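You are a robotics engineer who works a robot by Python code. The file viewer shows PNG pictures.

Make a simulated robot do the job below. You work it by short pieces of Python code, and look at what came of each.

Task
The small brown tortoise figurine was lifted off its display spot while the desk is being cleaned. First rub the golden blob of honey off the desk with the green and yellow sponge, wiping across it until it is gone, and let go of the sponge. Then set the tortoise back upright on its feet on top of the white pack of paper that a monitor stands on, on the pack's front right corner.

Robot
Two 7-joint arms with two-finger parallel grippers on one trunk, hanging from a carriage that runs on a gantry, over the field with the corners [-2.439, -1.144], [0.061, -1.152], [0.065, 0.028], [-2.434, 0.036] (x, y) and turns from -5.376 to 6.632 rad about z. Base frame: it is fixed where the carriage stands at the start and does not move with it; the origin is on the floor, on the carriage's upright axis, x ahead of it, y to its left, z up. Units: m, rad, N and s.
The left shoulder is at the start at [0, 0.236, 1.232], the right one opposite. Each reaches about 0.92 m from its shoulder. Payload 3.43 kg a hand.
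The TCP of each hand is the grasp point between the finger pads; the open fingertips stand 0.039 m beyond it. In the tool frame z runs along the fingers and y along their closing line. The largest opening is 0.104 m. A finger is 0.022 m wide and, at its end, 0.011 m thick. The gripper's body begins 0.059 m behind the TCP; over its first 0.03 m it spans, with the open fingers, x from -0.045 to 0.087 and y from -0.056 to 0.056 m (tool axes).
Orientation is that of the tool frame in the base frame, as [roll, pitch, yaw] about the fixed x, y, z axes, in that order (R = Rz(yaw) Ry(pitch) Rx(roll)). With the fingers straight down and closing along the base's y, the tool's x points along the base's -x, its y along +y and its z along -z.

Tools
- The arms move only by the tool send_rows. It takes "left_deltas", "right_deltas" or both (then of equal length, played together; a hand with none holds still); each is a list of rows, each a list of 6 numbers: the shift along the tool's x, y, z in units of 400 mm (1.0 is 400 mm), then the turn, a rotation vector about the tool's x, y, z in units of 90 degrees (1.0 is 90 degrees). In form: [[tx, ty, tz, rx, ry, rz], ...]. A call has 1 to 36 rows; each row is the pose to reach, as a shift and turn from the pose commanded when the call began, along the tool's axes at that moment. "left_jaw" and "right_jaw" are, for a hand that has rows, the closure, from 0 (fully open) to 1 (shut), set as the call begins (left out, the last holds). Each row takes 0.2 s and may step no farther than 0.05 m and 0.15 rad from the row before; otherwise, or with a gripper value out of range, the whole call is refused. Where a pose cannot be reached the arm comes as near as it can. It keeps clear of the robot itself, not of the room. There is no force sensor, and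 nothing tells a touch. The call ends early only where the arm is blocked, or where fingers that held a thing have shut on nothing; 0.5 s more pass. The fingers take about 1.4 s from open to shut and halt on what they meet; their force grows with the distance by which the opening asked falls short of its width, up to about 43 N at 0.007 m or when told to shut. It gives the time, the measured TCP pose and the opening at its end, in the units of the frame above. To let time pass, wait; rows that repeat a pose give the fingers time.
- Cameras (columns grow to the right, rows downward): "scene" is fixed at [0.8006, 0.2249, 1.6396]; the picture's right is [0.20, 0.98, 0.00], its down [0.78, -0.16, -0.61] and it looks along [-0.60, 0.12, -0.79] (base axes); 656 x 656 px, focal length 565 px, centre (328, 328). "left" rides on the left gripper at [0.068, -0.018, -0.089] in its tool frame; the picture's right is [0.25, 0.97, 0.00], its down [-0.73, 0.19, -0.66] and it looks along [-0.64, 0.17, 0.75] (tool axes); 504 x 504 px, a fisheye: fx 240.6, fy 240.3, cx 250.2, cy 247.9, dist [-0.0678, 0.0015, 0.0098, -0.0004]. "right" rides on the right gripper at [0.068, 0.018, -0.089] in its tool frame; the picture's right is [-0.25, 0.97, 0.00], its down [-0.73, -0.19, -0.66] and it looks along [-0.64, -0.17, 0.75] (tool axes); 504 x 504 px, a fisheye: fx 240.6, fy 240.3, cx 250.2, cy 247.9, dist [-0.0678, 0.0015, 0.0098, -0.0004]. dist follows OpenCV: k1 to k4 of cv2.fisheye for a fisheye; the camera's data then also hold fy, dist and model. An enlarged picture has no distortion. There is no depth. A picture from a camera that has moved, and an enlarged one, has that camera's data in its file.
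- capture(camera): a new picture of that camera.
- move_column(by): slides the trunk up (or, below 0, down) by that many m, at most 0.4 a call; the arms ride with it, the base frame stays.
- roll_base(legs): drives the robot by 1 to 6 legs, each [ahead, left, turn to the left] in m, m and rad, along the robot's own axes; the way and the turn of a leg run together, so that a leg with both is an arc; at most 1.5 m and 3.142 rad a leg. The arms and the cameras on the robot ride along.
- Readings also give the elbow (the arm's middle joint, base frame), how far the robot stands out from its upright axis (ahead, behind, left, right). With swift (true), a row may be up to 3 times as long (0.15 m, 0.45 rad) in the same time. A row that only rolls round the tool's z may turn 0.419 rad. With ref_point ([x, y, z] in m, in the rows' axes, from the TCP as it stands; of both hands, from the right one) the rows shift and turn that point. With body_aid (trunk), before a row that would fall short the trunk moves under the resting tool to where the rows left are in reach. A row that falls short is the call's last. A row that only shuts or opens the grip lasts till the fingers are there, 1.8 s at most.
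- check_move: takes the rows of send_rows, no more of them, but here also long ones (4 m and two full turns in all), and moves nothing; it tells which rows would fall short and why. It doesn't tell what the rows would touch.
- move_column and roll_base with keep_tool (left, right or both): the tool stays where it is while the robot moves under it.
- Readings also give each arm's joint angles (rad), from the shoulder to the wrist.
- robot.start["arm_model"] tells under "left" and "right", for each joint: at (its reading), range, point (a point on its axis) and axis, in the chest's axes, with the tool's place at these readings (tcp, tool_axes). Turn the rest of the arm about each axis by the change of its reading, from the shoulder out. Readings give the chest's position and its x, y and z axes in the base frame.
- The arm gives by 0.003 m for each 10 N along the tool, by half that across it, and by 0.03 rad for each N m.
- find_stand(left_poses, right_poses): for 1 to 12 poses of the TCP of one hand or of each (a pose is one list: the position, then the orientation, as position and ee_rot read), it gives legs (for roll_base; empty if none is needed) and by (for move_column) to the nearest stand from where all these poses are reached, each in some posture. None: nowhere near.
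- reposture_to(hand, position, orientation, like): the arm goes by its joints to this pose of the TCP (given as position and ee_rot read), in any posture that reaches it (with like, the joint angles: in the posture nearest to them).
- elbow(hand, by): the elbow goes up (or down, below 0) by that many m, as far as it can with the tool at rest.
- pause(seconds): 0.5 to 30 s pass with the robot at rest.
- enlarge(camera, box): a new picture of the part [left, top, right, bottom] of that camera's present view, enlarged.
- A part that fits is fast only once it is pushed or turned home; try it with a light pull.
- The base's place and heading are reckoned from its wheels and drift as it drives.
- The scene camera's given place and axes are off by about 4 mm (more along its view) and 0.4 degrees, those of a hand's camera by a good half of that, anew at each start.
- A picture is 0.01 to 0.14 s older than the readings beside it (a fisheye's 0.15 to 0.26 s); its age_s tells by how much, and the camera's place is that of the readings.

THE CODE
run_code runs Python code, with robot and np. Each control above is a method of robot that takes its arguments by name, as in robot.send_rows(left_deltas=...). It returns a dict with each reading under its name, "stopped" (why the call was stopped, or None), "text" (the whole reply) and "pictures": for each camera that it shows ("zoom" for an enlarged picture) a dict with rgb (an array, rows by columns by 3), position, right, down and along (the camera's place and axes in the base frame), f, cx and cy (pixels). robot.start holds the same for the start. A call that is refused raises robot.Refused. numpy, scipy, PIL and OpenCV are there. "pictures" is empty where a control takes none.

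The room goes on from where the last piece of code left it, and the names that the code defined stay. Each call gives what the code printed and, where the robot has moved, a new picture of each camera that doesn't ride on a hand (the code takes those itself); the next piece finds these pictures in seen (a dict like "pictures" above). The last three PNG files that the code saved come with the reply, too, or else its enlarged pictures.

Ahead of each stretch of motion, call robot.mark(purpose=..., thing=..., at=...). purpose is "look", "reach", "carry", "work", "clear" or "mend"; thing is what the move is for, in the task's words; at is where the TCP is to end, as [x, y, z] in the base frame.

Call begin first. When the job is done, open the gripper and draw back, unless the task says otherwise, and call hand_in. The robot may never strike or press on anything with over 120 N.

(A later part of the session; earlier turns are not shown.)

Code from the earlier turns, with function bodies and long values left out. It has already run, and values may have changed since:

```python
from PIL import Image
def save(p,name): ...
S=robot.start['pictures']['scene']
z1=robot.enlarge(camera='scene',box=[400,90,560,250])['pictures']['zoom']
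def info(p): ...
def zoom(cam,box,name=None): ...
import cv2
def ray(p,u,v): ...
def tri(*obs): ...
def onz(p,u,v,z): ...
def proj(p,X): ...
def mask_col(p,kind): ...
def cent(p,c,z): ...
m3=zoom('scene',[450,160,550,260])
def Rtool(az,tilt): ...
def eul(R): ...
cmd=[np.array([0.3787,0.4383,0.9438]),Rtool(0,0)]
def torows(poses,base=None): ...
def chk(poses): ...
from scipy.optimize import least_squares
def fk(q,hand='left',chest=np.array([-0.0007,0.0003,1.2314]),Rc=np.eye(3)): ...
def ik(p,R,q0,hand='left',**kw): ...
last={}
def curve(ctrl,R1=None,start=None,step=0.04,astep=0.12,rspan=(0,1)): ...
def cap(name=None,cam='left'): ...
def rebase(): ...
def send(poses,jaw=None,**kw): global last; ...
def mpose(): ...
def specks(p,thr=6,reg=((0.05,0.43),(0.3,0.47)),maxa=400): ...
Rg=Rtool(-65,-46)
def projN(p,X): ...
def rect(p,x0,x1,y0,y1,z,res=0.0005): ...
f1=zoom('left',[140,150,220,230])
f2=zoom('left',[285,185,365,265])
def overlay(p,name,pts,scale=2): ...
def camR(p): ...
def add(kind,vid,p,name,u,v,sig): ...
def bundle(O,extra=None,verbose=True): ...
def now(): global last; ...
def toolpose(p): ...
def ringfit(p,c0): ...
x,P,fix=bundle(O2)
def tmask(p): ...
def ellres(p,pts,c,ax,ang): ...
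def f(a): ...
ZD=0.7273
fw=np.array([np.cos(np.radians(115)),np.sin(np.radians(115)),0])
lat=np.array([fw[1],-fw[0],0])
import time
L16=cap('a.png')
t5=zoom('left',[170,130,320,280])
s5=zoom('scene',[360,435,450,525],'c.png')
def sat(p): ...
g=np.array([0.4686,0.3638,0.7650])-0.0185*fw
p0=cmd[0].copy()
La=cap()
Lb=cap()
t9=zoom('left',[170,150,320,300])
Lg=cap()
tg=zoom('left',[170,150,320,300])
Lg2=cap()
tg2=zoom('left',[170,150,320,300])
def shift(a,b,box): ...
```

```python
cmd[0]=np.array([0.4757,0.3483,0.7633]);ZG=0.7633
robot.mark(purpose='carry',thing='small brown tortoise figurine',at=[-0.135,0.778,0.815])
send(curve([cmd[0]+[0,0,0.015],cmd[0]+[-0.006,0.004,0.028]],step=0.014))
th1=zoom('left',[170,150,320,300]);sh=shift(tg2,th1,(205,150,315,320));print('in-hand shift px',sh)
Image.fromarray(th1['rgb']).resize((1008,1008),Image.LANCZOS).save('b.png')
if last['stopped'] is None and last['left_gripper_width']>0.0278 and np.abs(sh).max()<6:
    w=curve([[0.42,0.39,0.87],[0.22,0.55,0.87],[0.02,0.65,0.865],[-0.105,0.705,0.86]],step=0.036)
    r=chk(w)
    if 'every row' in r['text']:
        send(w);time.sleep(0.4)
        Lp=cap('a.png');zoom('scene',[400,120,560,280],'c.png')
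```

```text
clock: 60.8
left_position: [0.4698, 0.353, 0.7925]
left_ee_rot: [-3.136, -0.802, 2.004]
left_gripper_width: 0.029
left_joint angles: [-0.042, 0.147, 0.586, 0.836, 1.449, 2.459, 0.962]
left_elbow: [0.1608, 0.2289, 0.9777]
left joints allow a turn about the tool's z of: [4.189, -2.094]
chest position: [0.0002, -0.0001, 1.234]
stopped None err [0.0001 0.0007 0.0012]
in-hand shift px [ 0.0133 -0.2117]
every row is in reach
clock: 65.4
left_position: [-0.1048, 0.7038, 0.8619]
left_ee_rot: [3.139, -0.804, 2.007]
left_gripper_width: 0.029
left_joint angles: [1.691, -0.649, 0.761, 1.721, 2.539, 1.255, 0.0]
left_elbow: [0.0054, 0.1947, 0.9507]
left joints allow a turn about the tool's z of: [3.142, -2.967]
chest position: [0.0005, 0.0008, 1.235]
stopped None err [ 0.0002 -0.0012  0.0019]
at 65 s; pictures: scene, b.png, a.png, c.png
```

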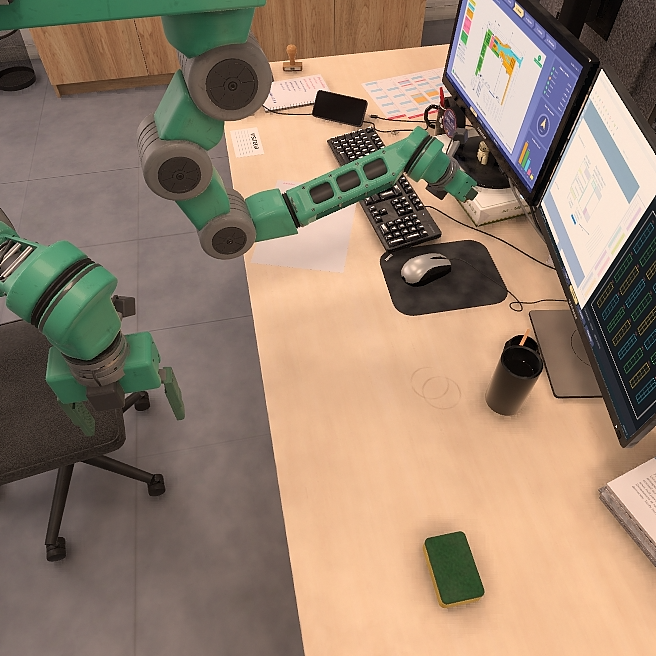

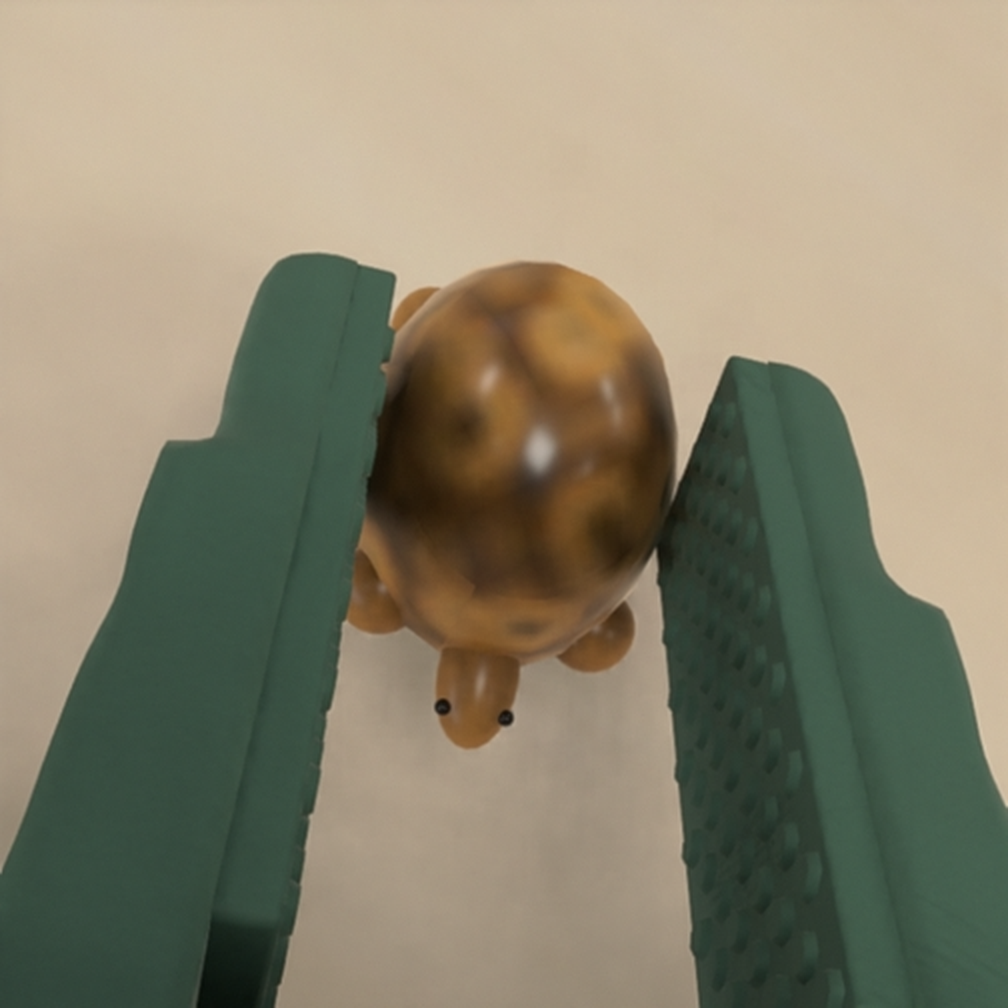

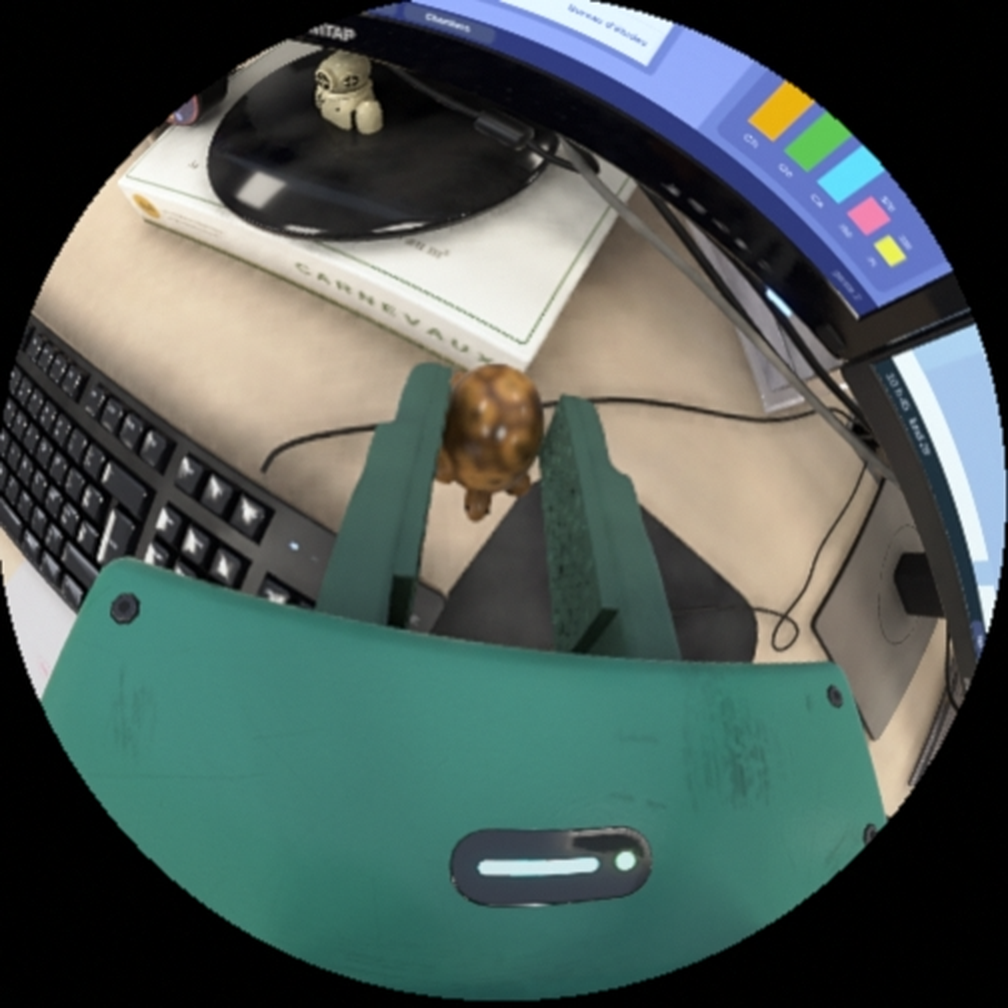

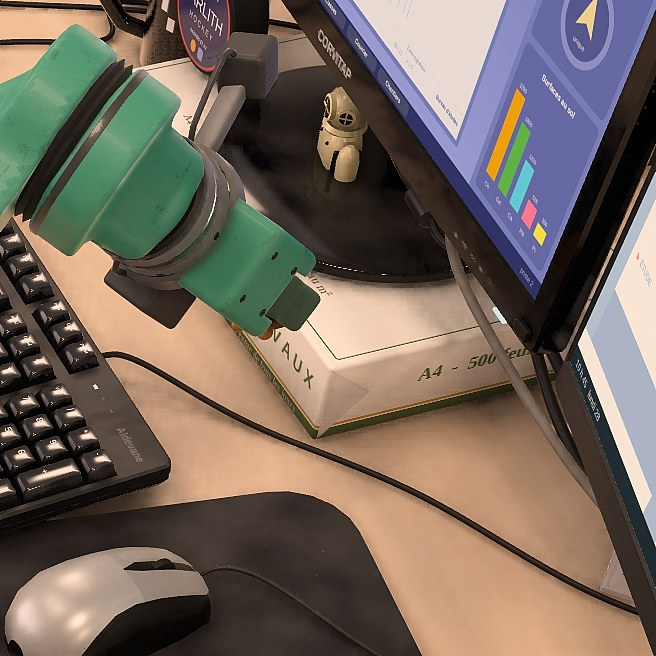

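```python
Lp=cap();pz=zoom('left',[190,90,320,220]);pz2=zoom('left',[170,150,320,300]);print('in-hand',shift(tg2,pz2,(215,160,305,300)))
sp=zoom('scene',[450,150,550,250],'b.png')
Image.fromarray(pz['rgb']).resize((1008,1008),Image.LANCZOS).save('a.png')
Image.fromarray(pz2['rgb']).resize((1008,1008),Image.LANCZOS).save('c.png')
A=fix(Lp,'l');B=fix(m3,'s');Z1=fix(z1,'s')
print(toolpose(Lp)[0])
print('line corner',tri((A,524/2,345/2),(B,212,313)))
print('screen BR',tri((A,860/2,318/2),(B,512,219)))
print('LED',tri((A,777/2,301/2),(B,472,242)))
print('yellow bar',tri((A,890/2,251/2),(Z1,540,358)))
print('orange bar',tri((A,783/2,110/2),(Z1,502,270)))
print('plug',tri((A,503/2,128/2),(B,340,70)))
```

```text
in-hand [2.0988 6.5898]
[-0.1029  0.704   0.8619]
line corner (array([-0.1203,  0.7725,  0.7801]), [0.001, 0.001])
screen BR (array([-0.0363,  0.8178,  0.8831]), [0.0027, 0.0027])
LED (array([-0.0568,  0.8203,  0.8557]), [0.0014, 0.0014])
yellow bar (array([-0.0509,  0.8228,  0.911 ]), [0.0016, 0.0016])
orange bar (array([-0.1048,  0.8211,  0.9218]), [0.0014, 0.0014])
plug (array([-0.1871,  0.8357,  0.8263]), [0.0026, 0.0026])
at 65 s; pictures: b.png, a.png, c.png
```

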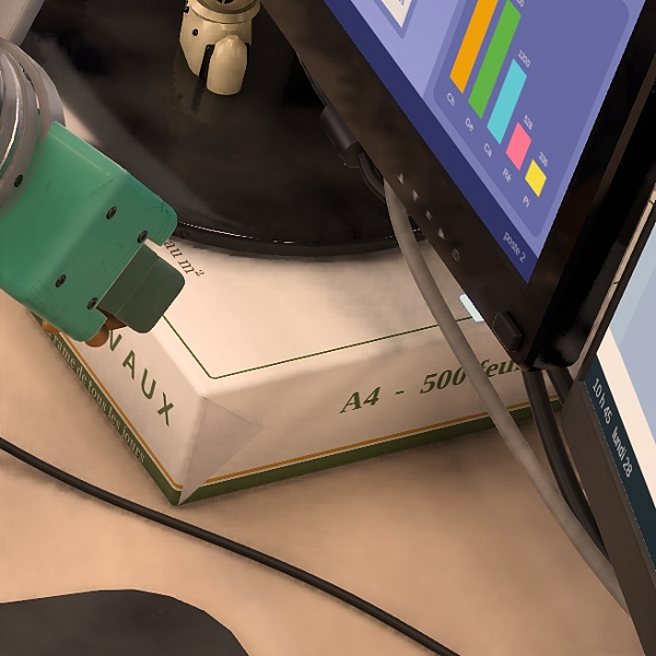

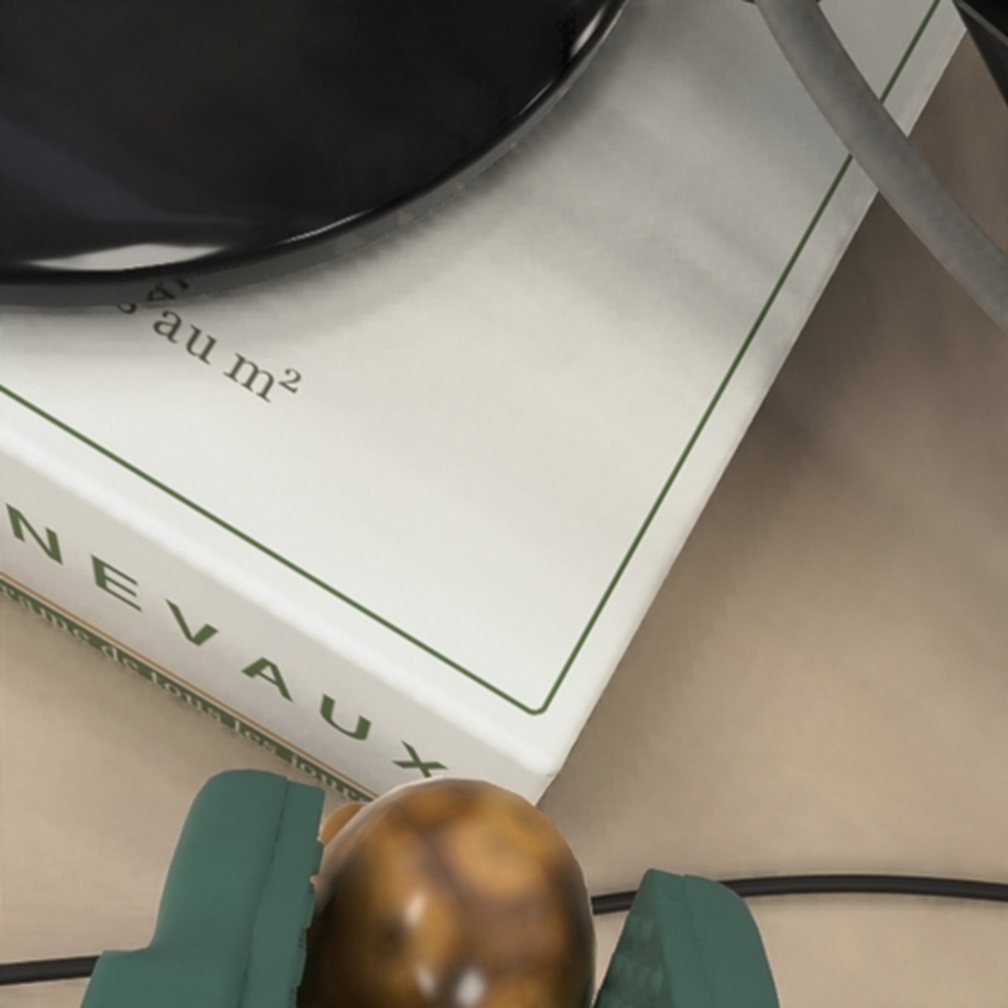

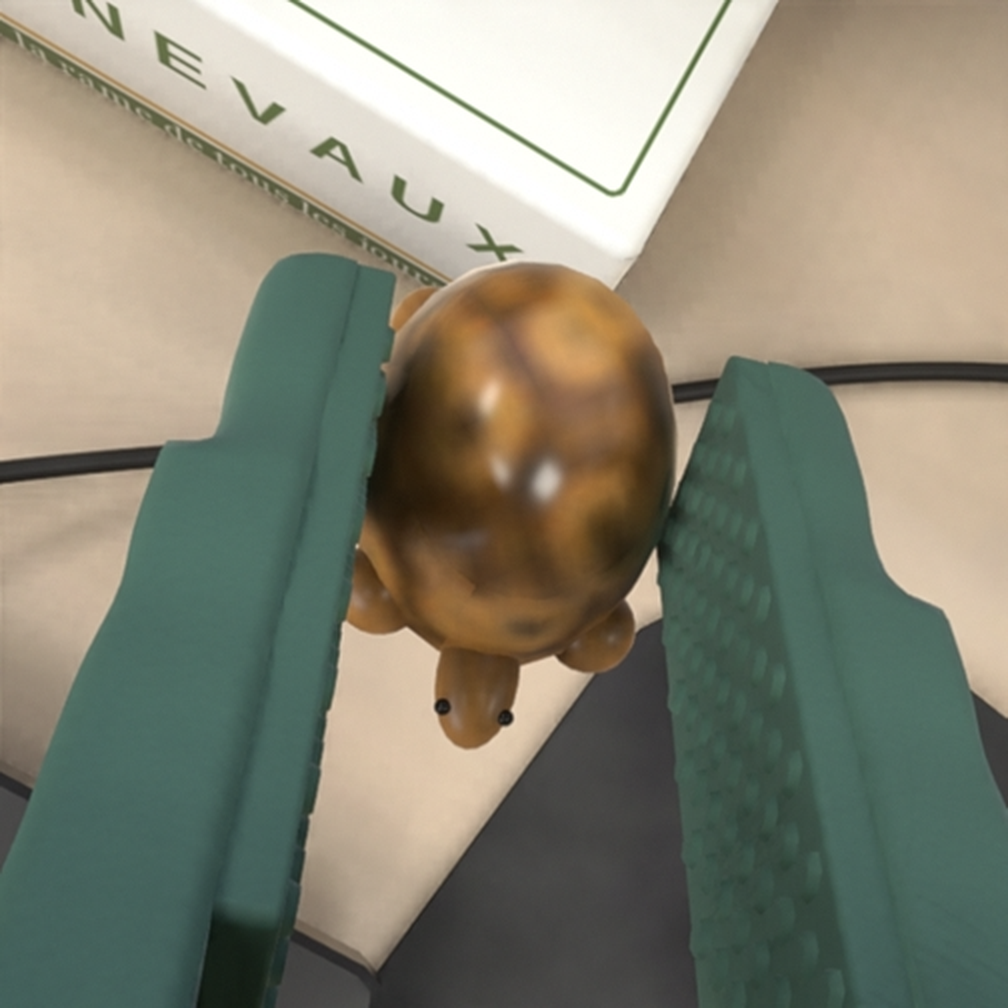

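```python
PZ=fix(pz,'l');SP=fix(sp,'s')
print('line corner',tri((PZ,538/2,713/2),(B,212.5,312.5)),tri((PZ,538/2,713/2),(SP,213,378)))
print('2',tri((PZ,290/2,381/2),(SP,200,274)))
ZP=0.780
lc=onz(PZ,540/2,717/2,ZP);ex=lc-onz(PZ,0,388/2,ZP);ex/=np.linalg.norm(ex);ey=onz(PZ,850/2,157/2,ZP)-lc;ey/=np.linalg.norm(ey)
corner=onz(PZ,553/2,778/2,ZP-0.002);print(lc,corner,ex,ey)
print('scene bottom corner',onz(B,179,440,ZD),'top',onz(B,203,331,ZP-0.002))
disc=np.array([onz(PZ,u/2,v/2,ZP+0.002) for u,v in [(0,305),(150,297),(300,265),(450,185),(550,105),(630,5)]])
tgt=corner-0.032*ex+0.034*ey;tgt[2]=ZP
# tortoise centre relative to TCP
tp=[(528,261),(470,272),(425,305),(390,365),(590,280),(645,335),(673,410),(670,500),(640,585),(400,600)]
G=fix(tg2,'l');s=least_squares(lambda a:ellres(G,[(u/2,v/2) for u,v in tp],np.r_[a[:2],0.7352],np.array([0.0196,0.0155,0.0186]),2.0),[0.467,0.366]);off=np.r_[s.x,ZD]-toolpose(tg2)[0];print('off',off,off@fw,off@lat)
pl=tgt-off;print('tgt',tgt,'tcp',pl,'disc dist',np.linalg.norm(disc-tgt,axis=1).min())
fing=np.array([pl+Rg@[x_,y_,0.039] for x_ in(-.011,.011) for y_ in(-.036,.036)]);print(fing,min(np.linalg.norm(disc[:,:2]-f_[:2],axis=1).min() for f_ in fing))
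# hand camera housing from two scene views
def totool(p,pose,u,v):
    o,d=ray(fix(p,'s'),u,v);return pose[1].T@(o-pose[0]),pose[1].T@d
sc=zoom('scene',[400,120,560,280])
for a,b in (((229,28),(278,36)),((190,105),(275,75))):
    rs=[totool(s5,toolpose(L16),*a),totool(sc,toolpose(Lp),*b)];M=[np.eye(3)-np.outer(d,d) for o,d in rs];X=np.linalg.solve(sum(M),sum(m@o for m,(o,d) in zip(M,rs)));print('cam corner tool',X,'at place',pl+Rg@X)
print('bound',[pl+Rg@[x_,y_,z_] for x_,y_,z_ in[(0.087,0,-0.08),(0.087,0,-0.059),(0.03,0.056,-0.059)]])
print('cable',[onz(PZ,u/2,v/2,z) for u,v in[(790,0),(900,200),(1008,300)] for z in(0.80,0.83)])
```

```text
line corner (array([-0.1204,  0.7728,  0.7803]), [0.0012, 0.0012]) (array([-0.1204,  0.7729,  0.7803]), [0.0011, 0.0011])
2 (array([-0.1764,  0.7897,  0.7789]), [0.0012, 0.0012])
[-0.1197  0.7739  0.78  ] [-0.113   0.7686  0.778 ] [0.9919 0.127  0.    ] [-0.1256  0.9921  0.    ]
scene bottom corner [-0.1135  0.7683  0.7273] top [-0.1139  0.7661  0.778 ]
off [-0.0072  0.0156 -0.0362] 0.0171589313777747 4.273581720752146e-05
tgt [-0.149   0.7983  0.78  ] tcp [-0.1418  0.7827  0.8162] disc dist 0.0359360682292664
[[-0.183   0.786   0.7812]
 [-0.1178  0.8165  0.7812]
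 [-0.1895  0.7999  0.797 ]
 [-0.1242  0.8303  0.797 ]] 0.006675255526487764
cam corner tool [ 0.092  -0.005  -0.1135] at place [-0.1389  0.7645  0.9612]
cam corner tool [ 0.0759  0.0014 -0.1113] at place [-0.1289  0.7586  0.9481]
bound [array([-0.143 ,  0.7854,  0.9344]), array([-0.1494,  0.7991,  0.9198]), array([-0.0819,  0.7868,  0.8788])]
cable [array([-0.1503,  0.8709,  0.8   ]), array([-0.1435,  0.8378,  0.83  ]), array([-0.1217,  0.8582,  0.8   ]), array([-0.1199,  0.8273,  0.83  ]), array([-0.1012,  0.8574,  0.8   ]), array([-0.1031,  0.8266,  0.83  ])]
at 65 s; pictures: 163_zoom.png
```

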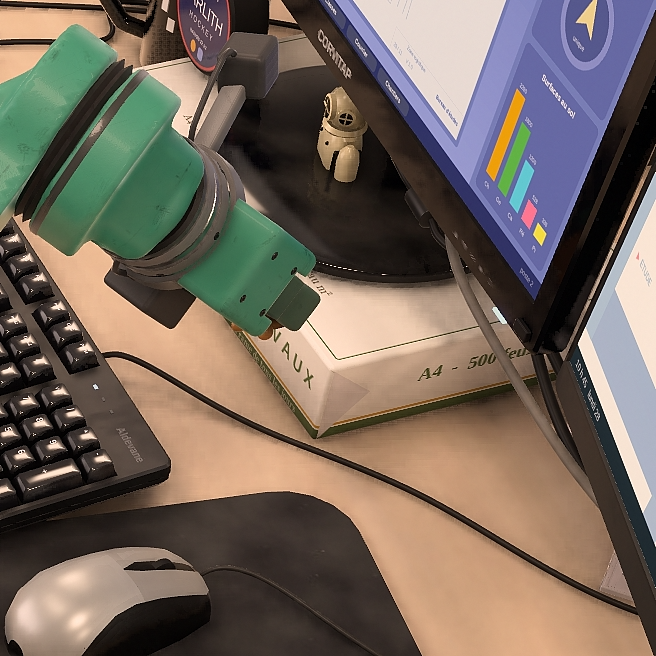

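```python
tgt=corner-0.030*ex+0.032*ey;tgt[2]=ZP;pl=tgt-off;print(tgt,pl)
cmd[0]=np.array([-0.1038,0.704,0.8619])
robot.mark(purpose='carry',thing='small brown tortoise figurine',at=list(map(float,pl)))
w=curve([[pl[0]+0.002,pl[1]-0.005,0.845],pl+[0,0,0.009]],step=0.02)
r=chk(w)
if 'every row' in r['text']:
    send(w);time.sleep(0.5)
    Lq=cap('a.png');qz=zoom('left',[170,150,320,300]);sq=zoom('scene',[440,140,540,240],'b.png');print(toolpose(qz)[0])
    Image.fromarray(qz['rgb']).resize((1008,1008),Image.LANCZOS).save('c.png')
```

```text
[-0.1468  0.7966  0.78  ] [-0.1395  0.781   0.8162]
every row is in reach
clock: 67.2
left_position: [-0.1414, 0.783, 0.8256]
left_ee_rot: [3.141, -0.804, 2.009]
left_gripper_width: 0.029
left_joint angles: [1.756, -0.339, 0.686, 1.403, 2.615, 1.141, -0.01]
left_elbow: [-0.0078, 0.2697, 0.9433]
left joints allow a turn about the tool's z of: [2.967, -2.967]
chest position: [0.0005, 0.0008, 1.235]
stopped None err [-0.0019  0.002   0.0004]
[-0.1406  0.7813  0.8241]
at 67 s; pictures: scene, a.png, b.png, c.png
```

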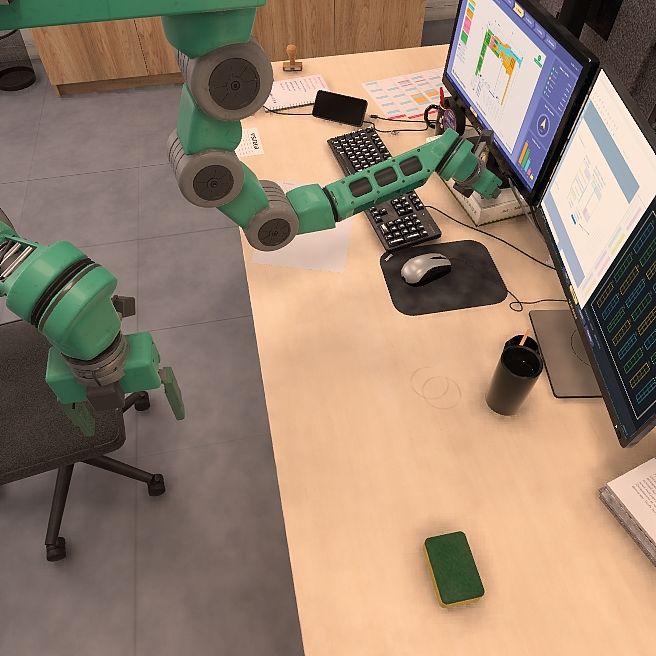

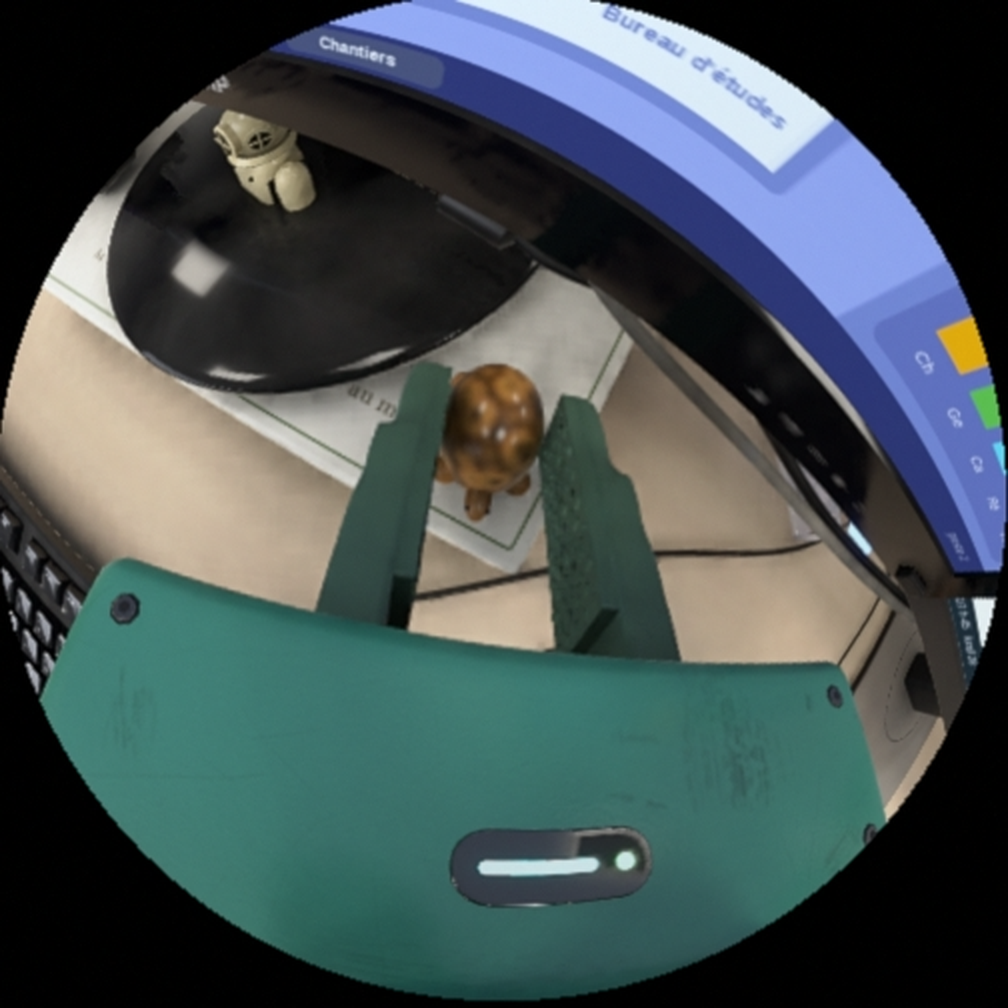

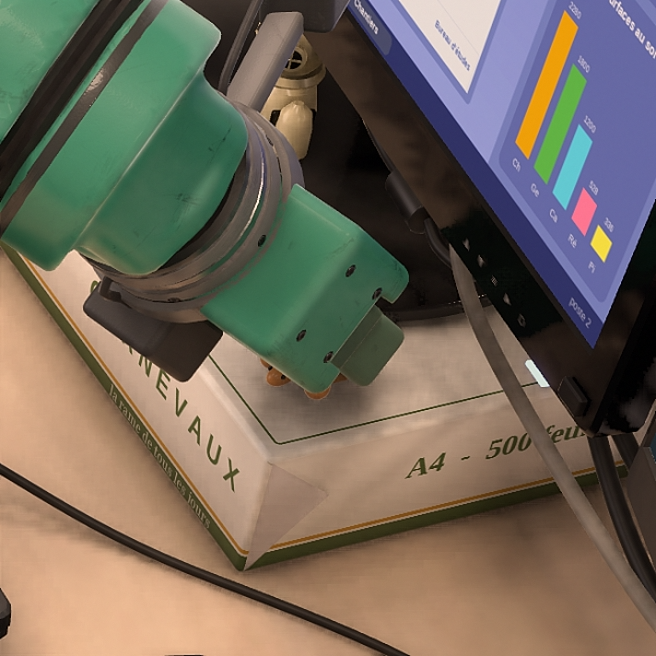

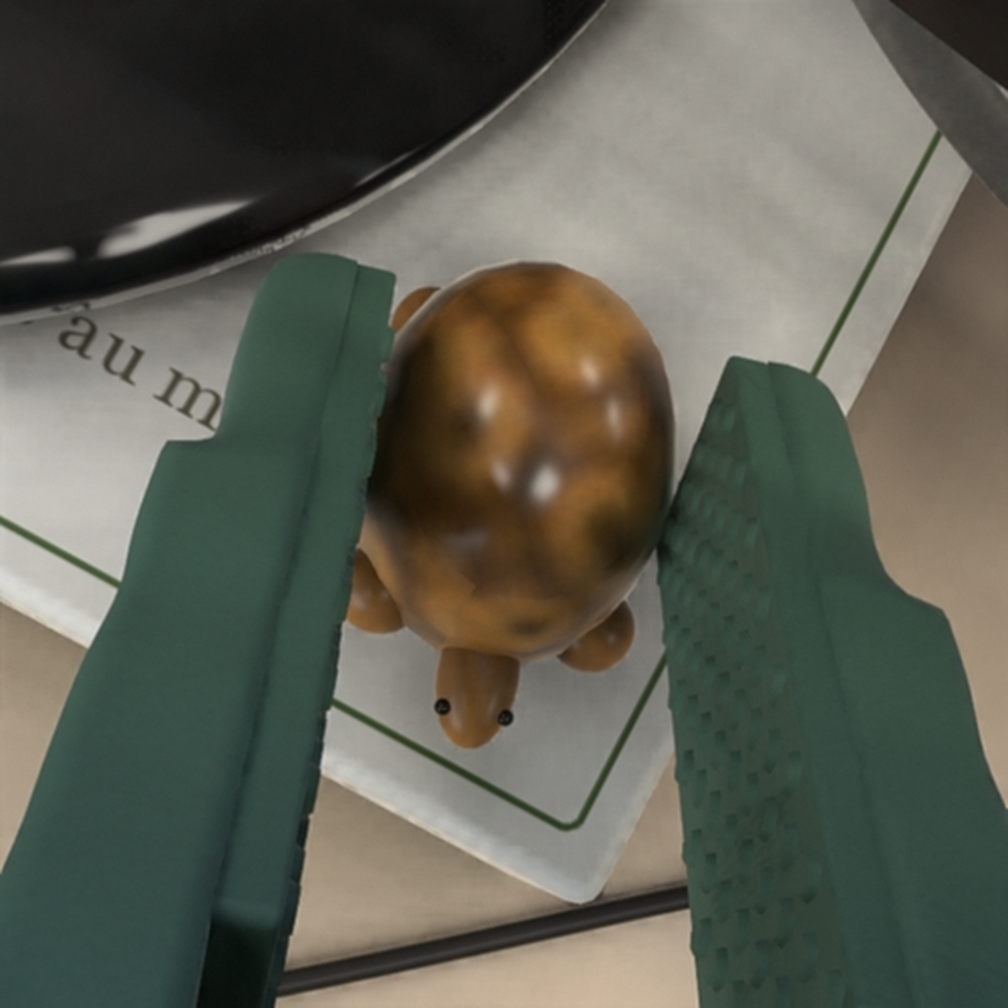

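```python
QZ=fix(qz,'l');SQ=fix(sq,'s')
a=tri((QZ,569/2,828/2),(SQ,278,443));b=tri((QZ,598/2,635/2),(SQ,316,386));c=tri((QZ,569/2,828/2),(PZ,538/2,713/2));e=tri((QZ,505/2,717/2),(SQ,281,377))
print(a,b,c,e);print('gap by foot',b[0][2]-0.004-a[0][2],'by eye',e[0][2]-0.0095-a[0][2],'by hand views',toolpose(qz)[0][2]-0.0362-c[0][2])
print(tri((QZ,120/2,358/2),(PZ,200/2,346/2)))
zoom('scene',[470,180,510,220],'a.png');
```

```text
(array([-0.1202,  0.7721,  0.7803]), [0.0006, 0.0006]) (array([-0.1316,  0.7878,  0.7938]), [0.001, 0.001]) (array([-0.1203,  0.7726,  0.7831]), [0.0002, 0.0002]) (array([-0.1348,  0.7754,  0.7971]), [0.001, 0.001])
gap by foot 0.009553395356368233 by eye 0.007317838876967464 by hand views 0.004848944451600112
(array([-0.1866,  0.7843,  0.7836]), [0.0003, 0.0003])
at 67 s; pictures: a.png
```

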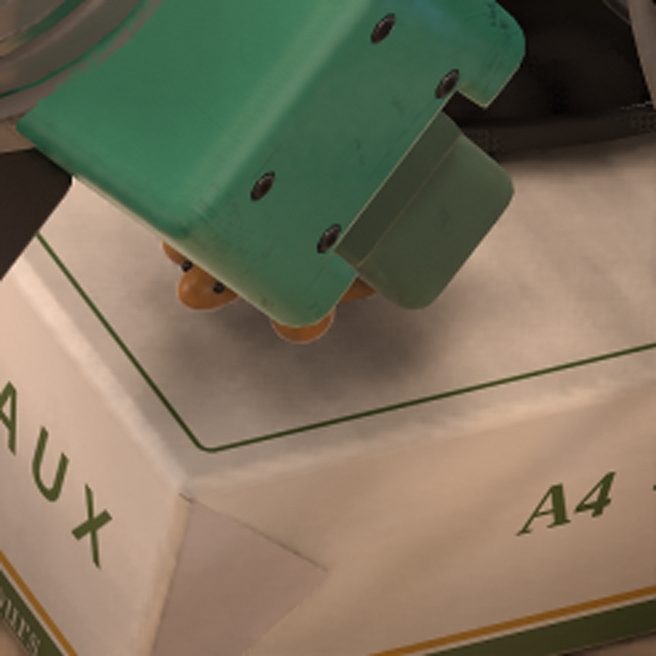

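```python
p0=cmd[0].copy()
send([(p0+[0,0,-0.005],Rg),(p0+[0,0,-0.0087],Rg)]);time.sleep(0.5)
qz2=zoom('left',[170,150,320,300]);sq2=zoom('scene',[470,180,510,220],'a.png');print(toolpose(qz2)[0])
Image.fromarray(qz2['rgb']).resize((1008,1008),Image.LANCZOS).save('c.png')
```

```text
clock: 68.1
left_position: [-0.1409, 0.7821, 0.8177]
left_ee_rot: [3.14, -0.804, 2.006]
left_gripper_width: 0.029
left_joint angles: [1.754, -0.339, 0.674, 1.396, 2.616, 1.121, 0.003]
left_elbow: [-0.0053, 0.2723, 0.9452]
left joints allow a turn about the tool's z of: [2.967, -2.967]
chest position: [0.0004, 0.001, 1.2351]
stopped None err [-0.0014  0.0011  0.0012]
[-0.1394  0.7814  0.8165]
at 68 s; pictures: scene, a.png, c.png
```

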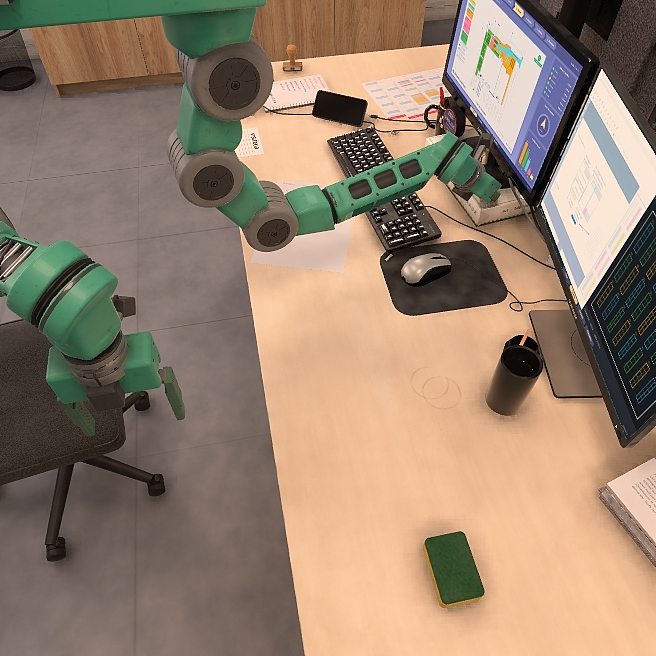

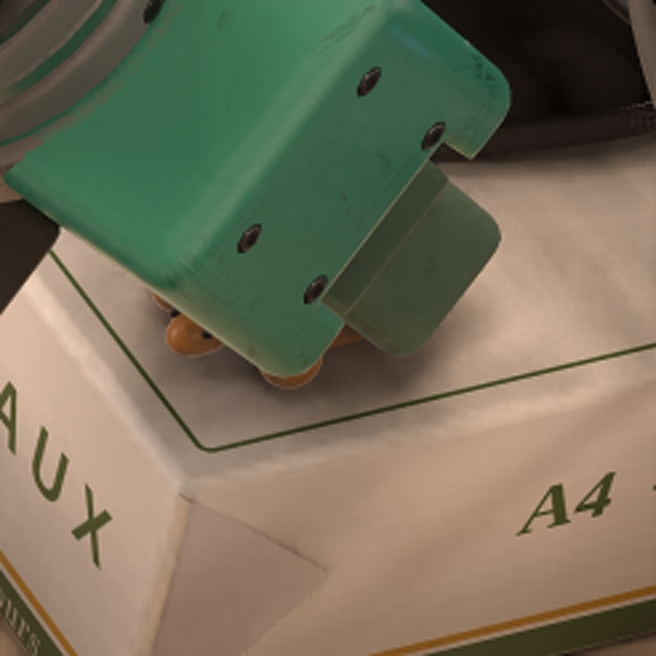

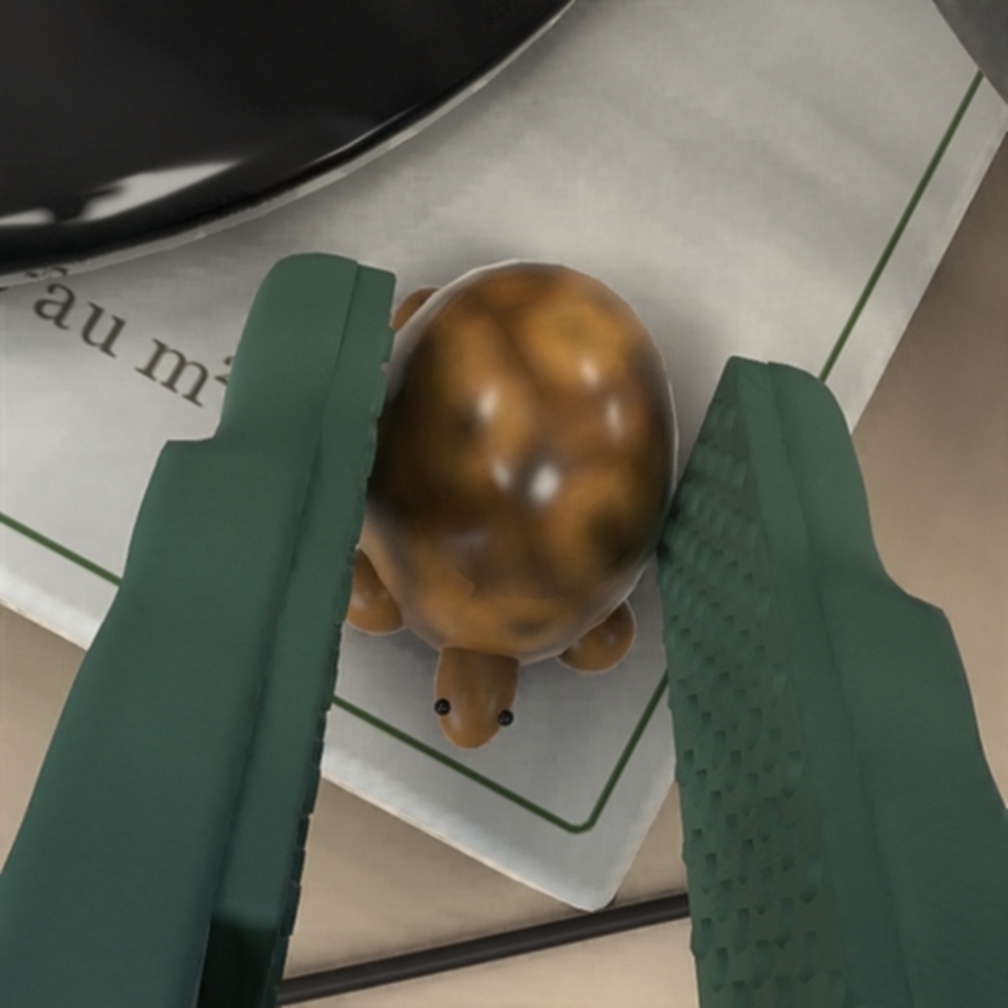

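```python
end=np.array([-0.06,0.60,0.91])
robot.mark(purpose='clear',thing='small brown tortoise figurine',at=list(map(float,end)))
send([tuple(cmd)],jaw=0.54)
q3=zoom('left',[170,150,320,300])
if last['stopped'] is None and last['left_gripper_width']>0.044:
    p0=cmd[0].copy()
    send(curve([p0-0.06*Rg[:,2]],step=0.025))
    q4=zoom('left',[190,90,320,220]);Image.fromarray(q4['rgb']).resize((1008,1008),Image.LANCZOS).save('c.png')
    send(curve([cmd[0]-0.04*Rg[:,2],end]),jaw=0.0);time.sleep(0.5)
    Le=cap('b.png');se=zoom('scene',[440,140,550,250],'a.png')
```

```text
clock: 69.0
left_position: [-0.1398, 0.7822, 0.8156]
left_ee_rot: [3.14, -0.804, 2.004]
left_gripper_width: 0.0479
left_joint angles: [1.754, -0.337, 0.672, 1.395, 2.616, 1.117, 0.005]
left_elbow: [-0.0056, 0.2712, 0.943]
left joints allow a turn about the tool's z of: [2.967, -2.967]
chest position: [0.0005, 0.0009, 1.235]
stopped None err [-0.0003  0.0012 -0.0009]
clock: 70.5
left_position: [-0.1241, 0.745, 0.8574]
left_ee_rot: [3.14, -0.804, 2.004]
left_gripper_width: 0.0479
left_joint angles: [1.728, -0.499, 0.749, 1.583, 2.569, 1.244, -0.035]
left_elbow: [-0.0023, 0.2348, 0.9467]
left joints allow a turn about the tool's z of: [2.967, -2.967]
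chest position: [0.0005, 0.0009, 1.235]
stopped None err [-0.0028  0.0031 -0.0008]
clock: 72.2
left_position: [-0.0625, 0.6006, 0.9101]
left_ee_rot: [3.14, -0.807, 2.007]
left_gripper_width: 0.1041
left_joint angles: [1.559, -1.014, 0.735, 2.152, 2.41, 1.347, 0.091]
left_elbow: [-0.0008, 0.0921, 0.9804]
left joints allow a turn about the tool's z of: [3.142, -2.967]
chest position: [0.0005, 0.0005, 1.2332]
stopped None err [-0.0025  0.0006  0.0001]
at 72 s; pictures: scene, c.png, b.png, a.png
```

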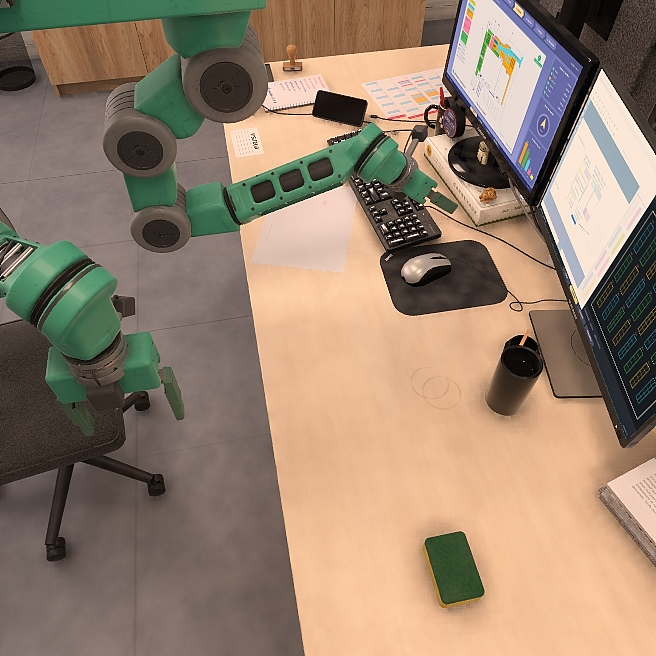

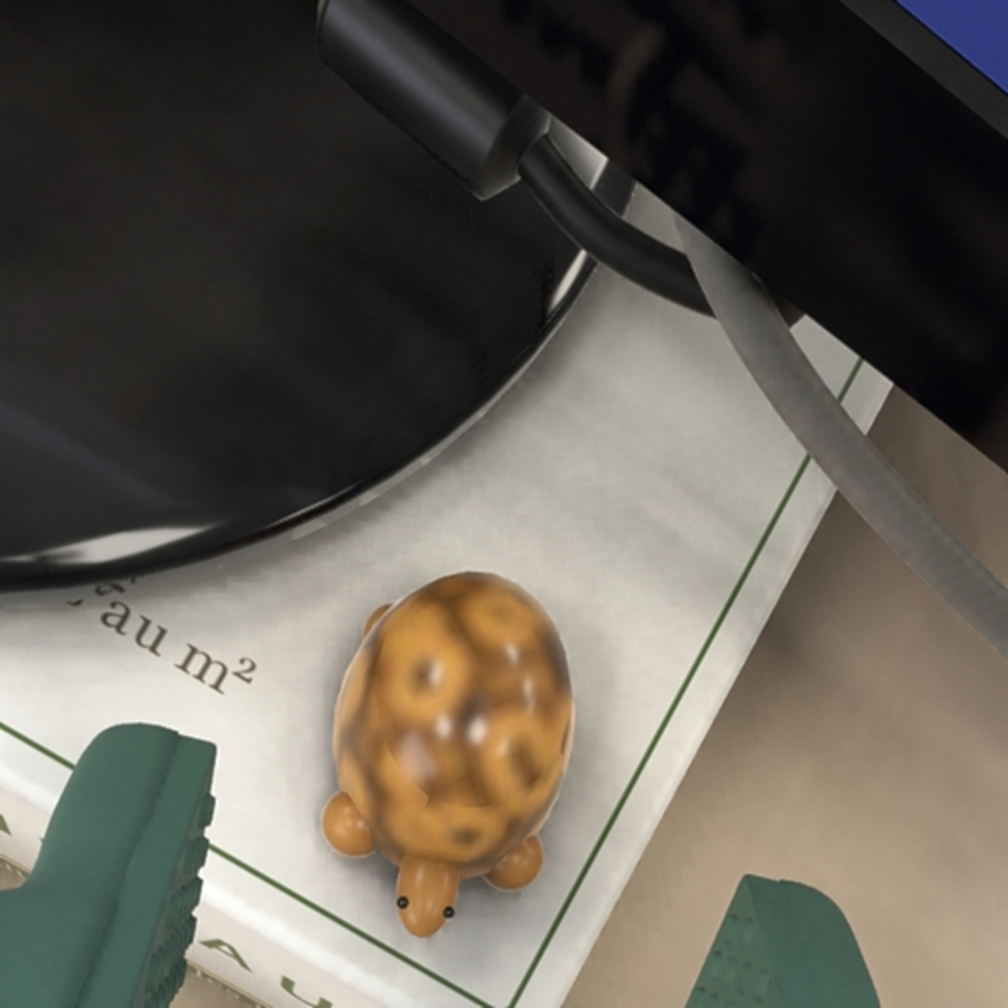

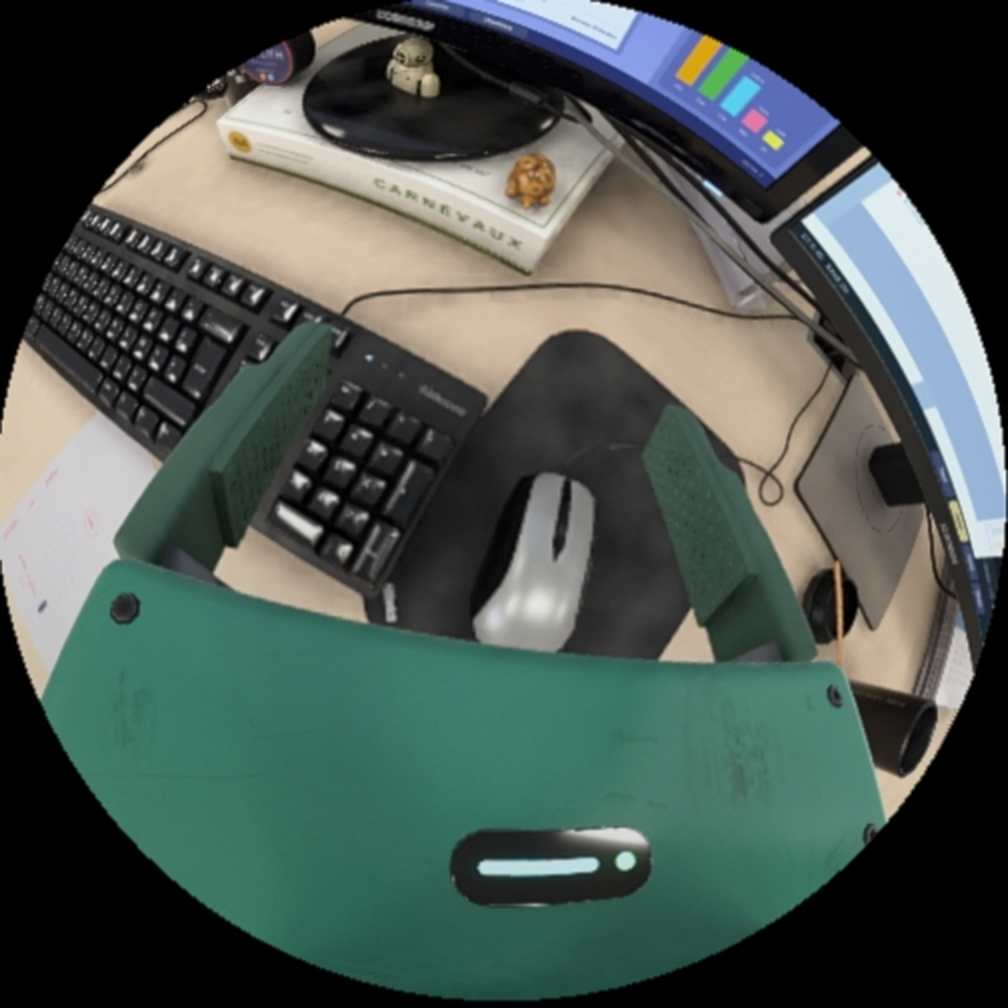

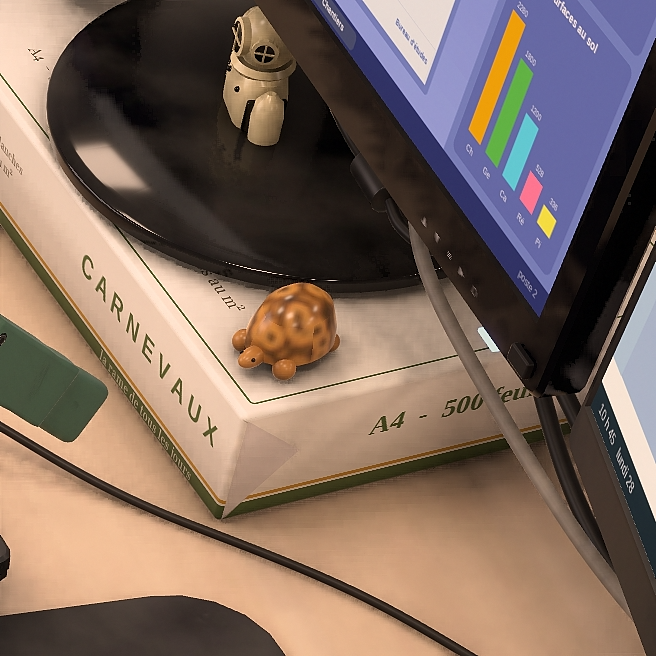

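```python
robot.pause(seconds=3)
se2=zoom('scene',[440,140,550,250]);print('tortoise shift px',shift(se,se2,(225,275,350,390)))
d1=zoom('scene',[285,260,405,380]);d2=zoom('scene',[305,370,425,490])
print('specks',specks(d1,thr=3,reg=((-0.02,0.5),(0.27,0.48))),specks(d2,thr=3,reg=((-0.02,0.5),(0.27,0.5))))
Image.fromarray(np.hstack([d1['rgb'],d2['rgb']])).save('a.png')
Se=robot.capture(camera='scene')['pictures']['scene']
Image.fromarray(np.hstack([S['rgb'],Se['rgb']])).save('b.png')
Image.fromarray(np.hstack([z1['rgb'],zoom('scene',[400,90,560,250])['rgb']])).save('c.png')
```

```text
tortoise shift px [ 0.0017 -0.0002]
specks [] []
at 75 s; pictures: scene, a.png, b.png, c.png
```

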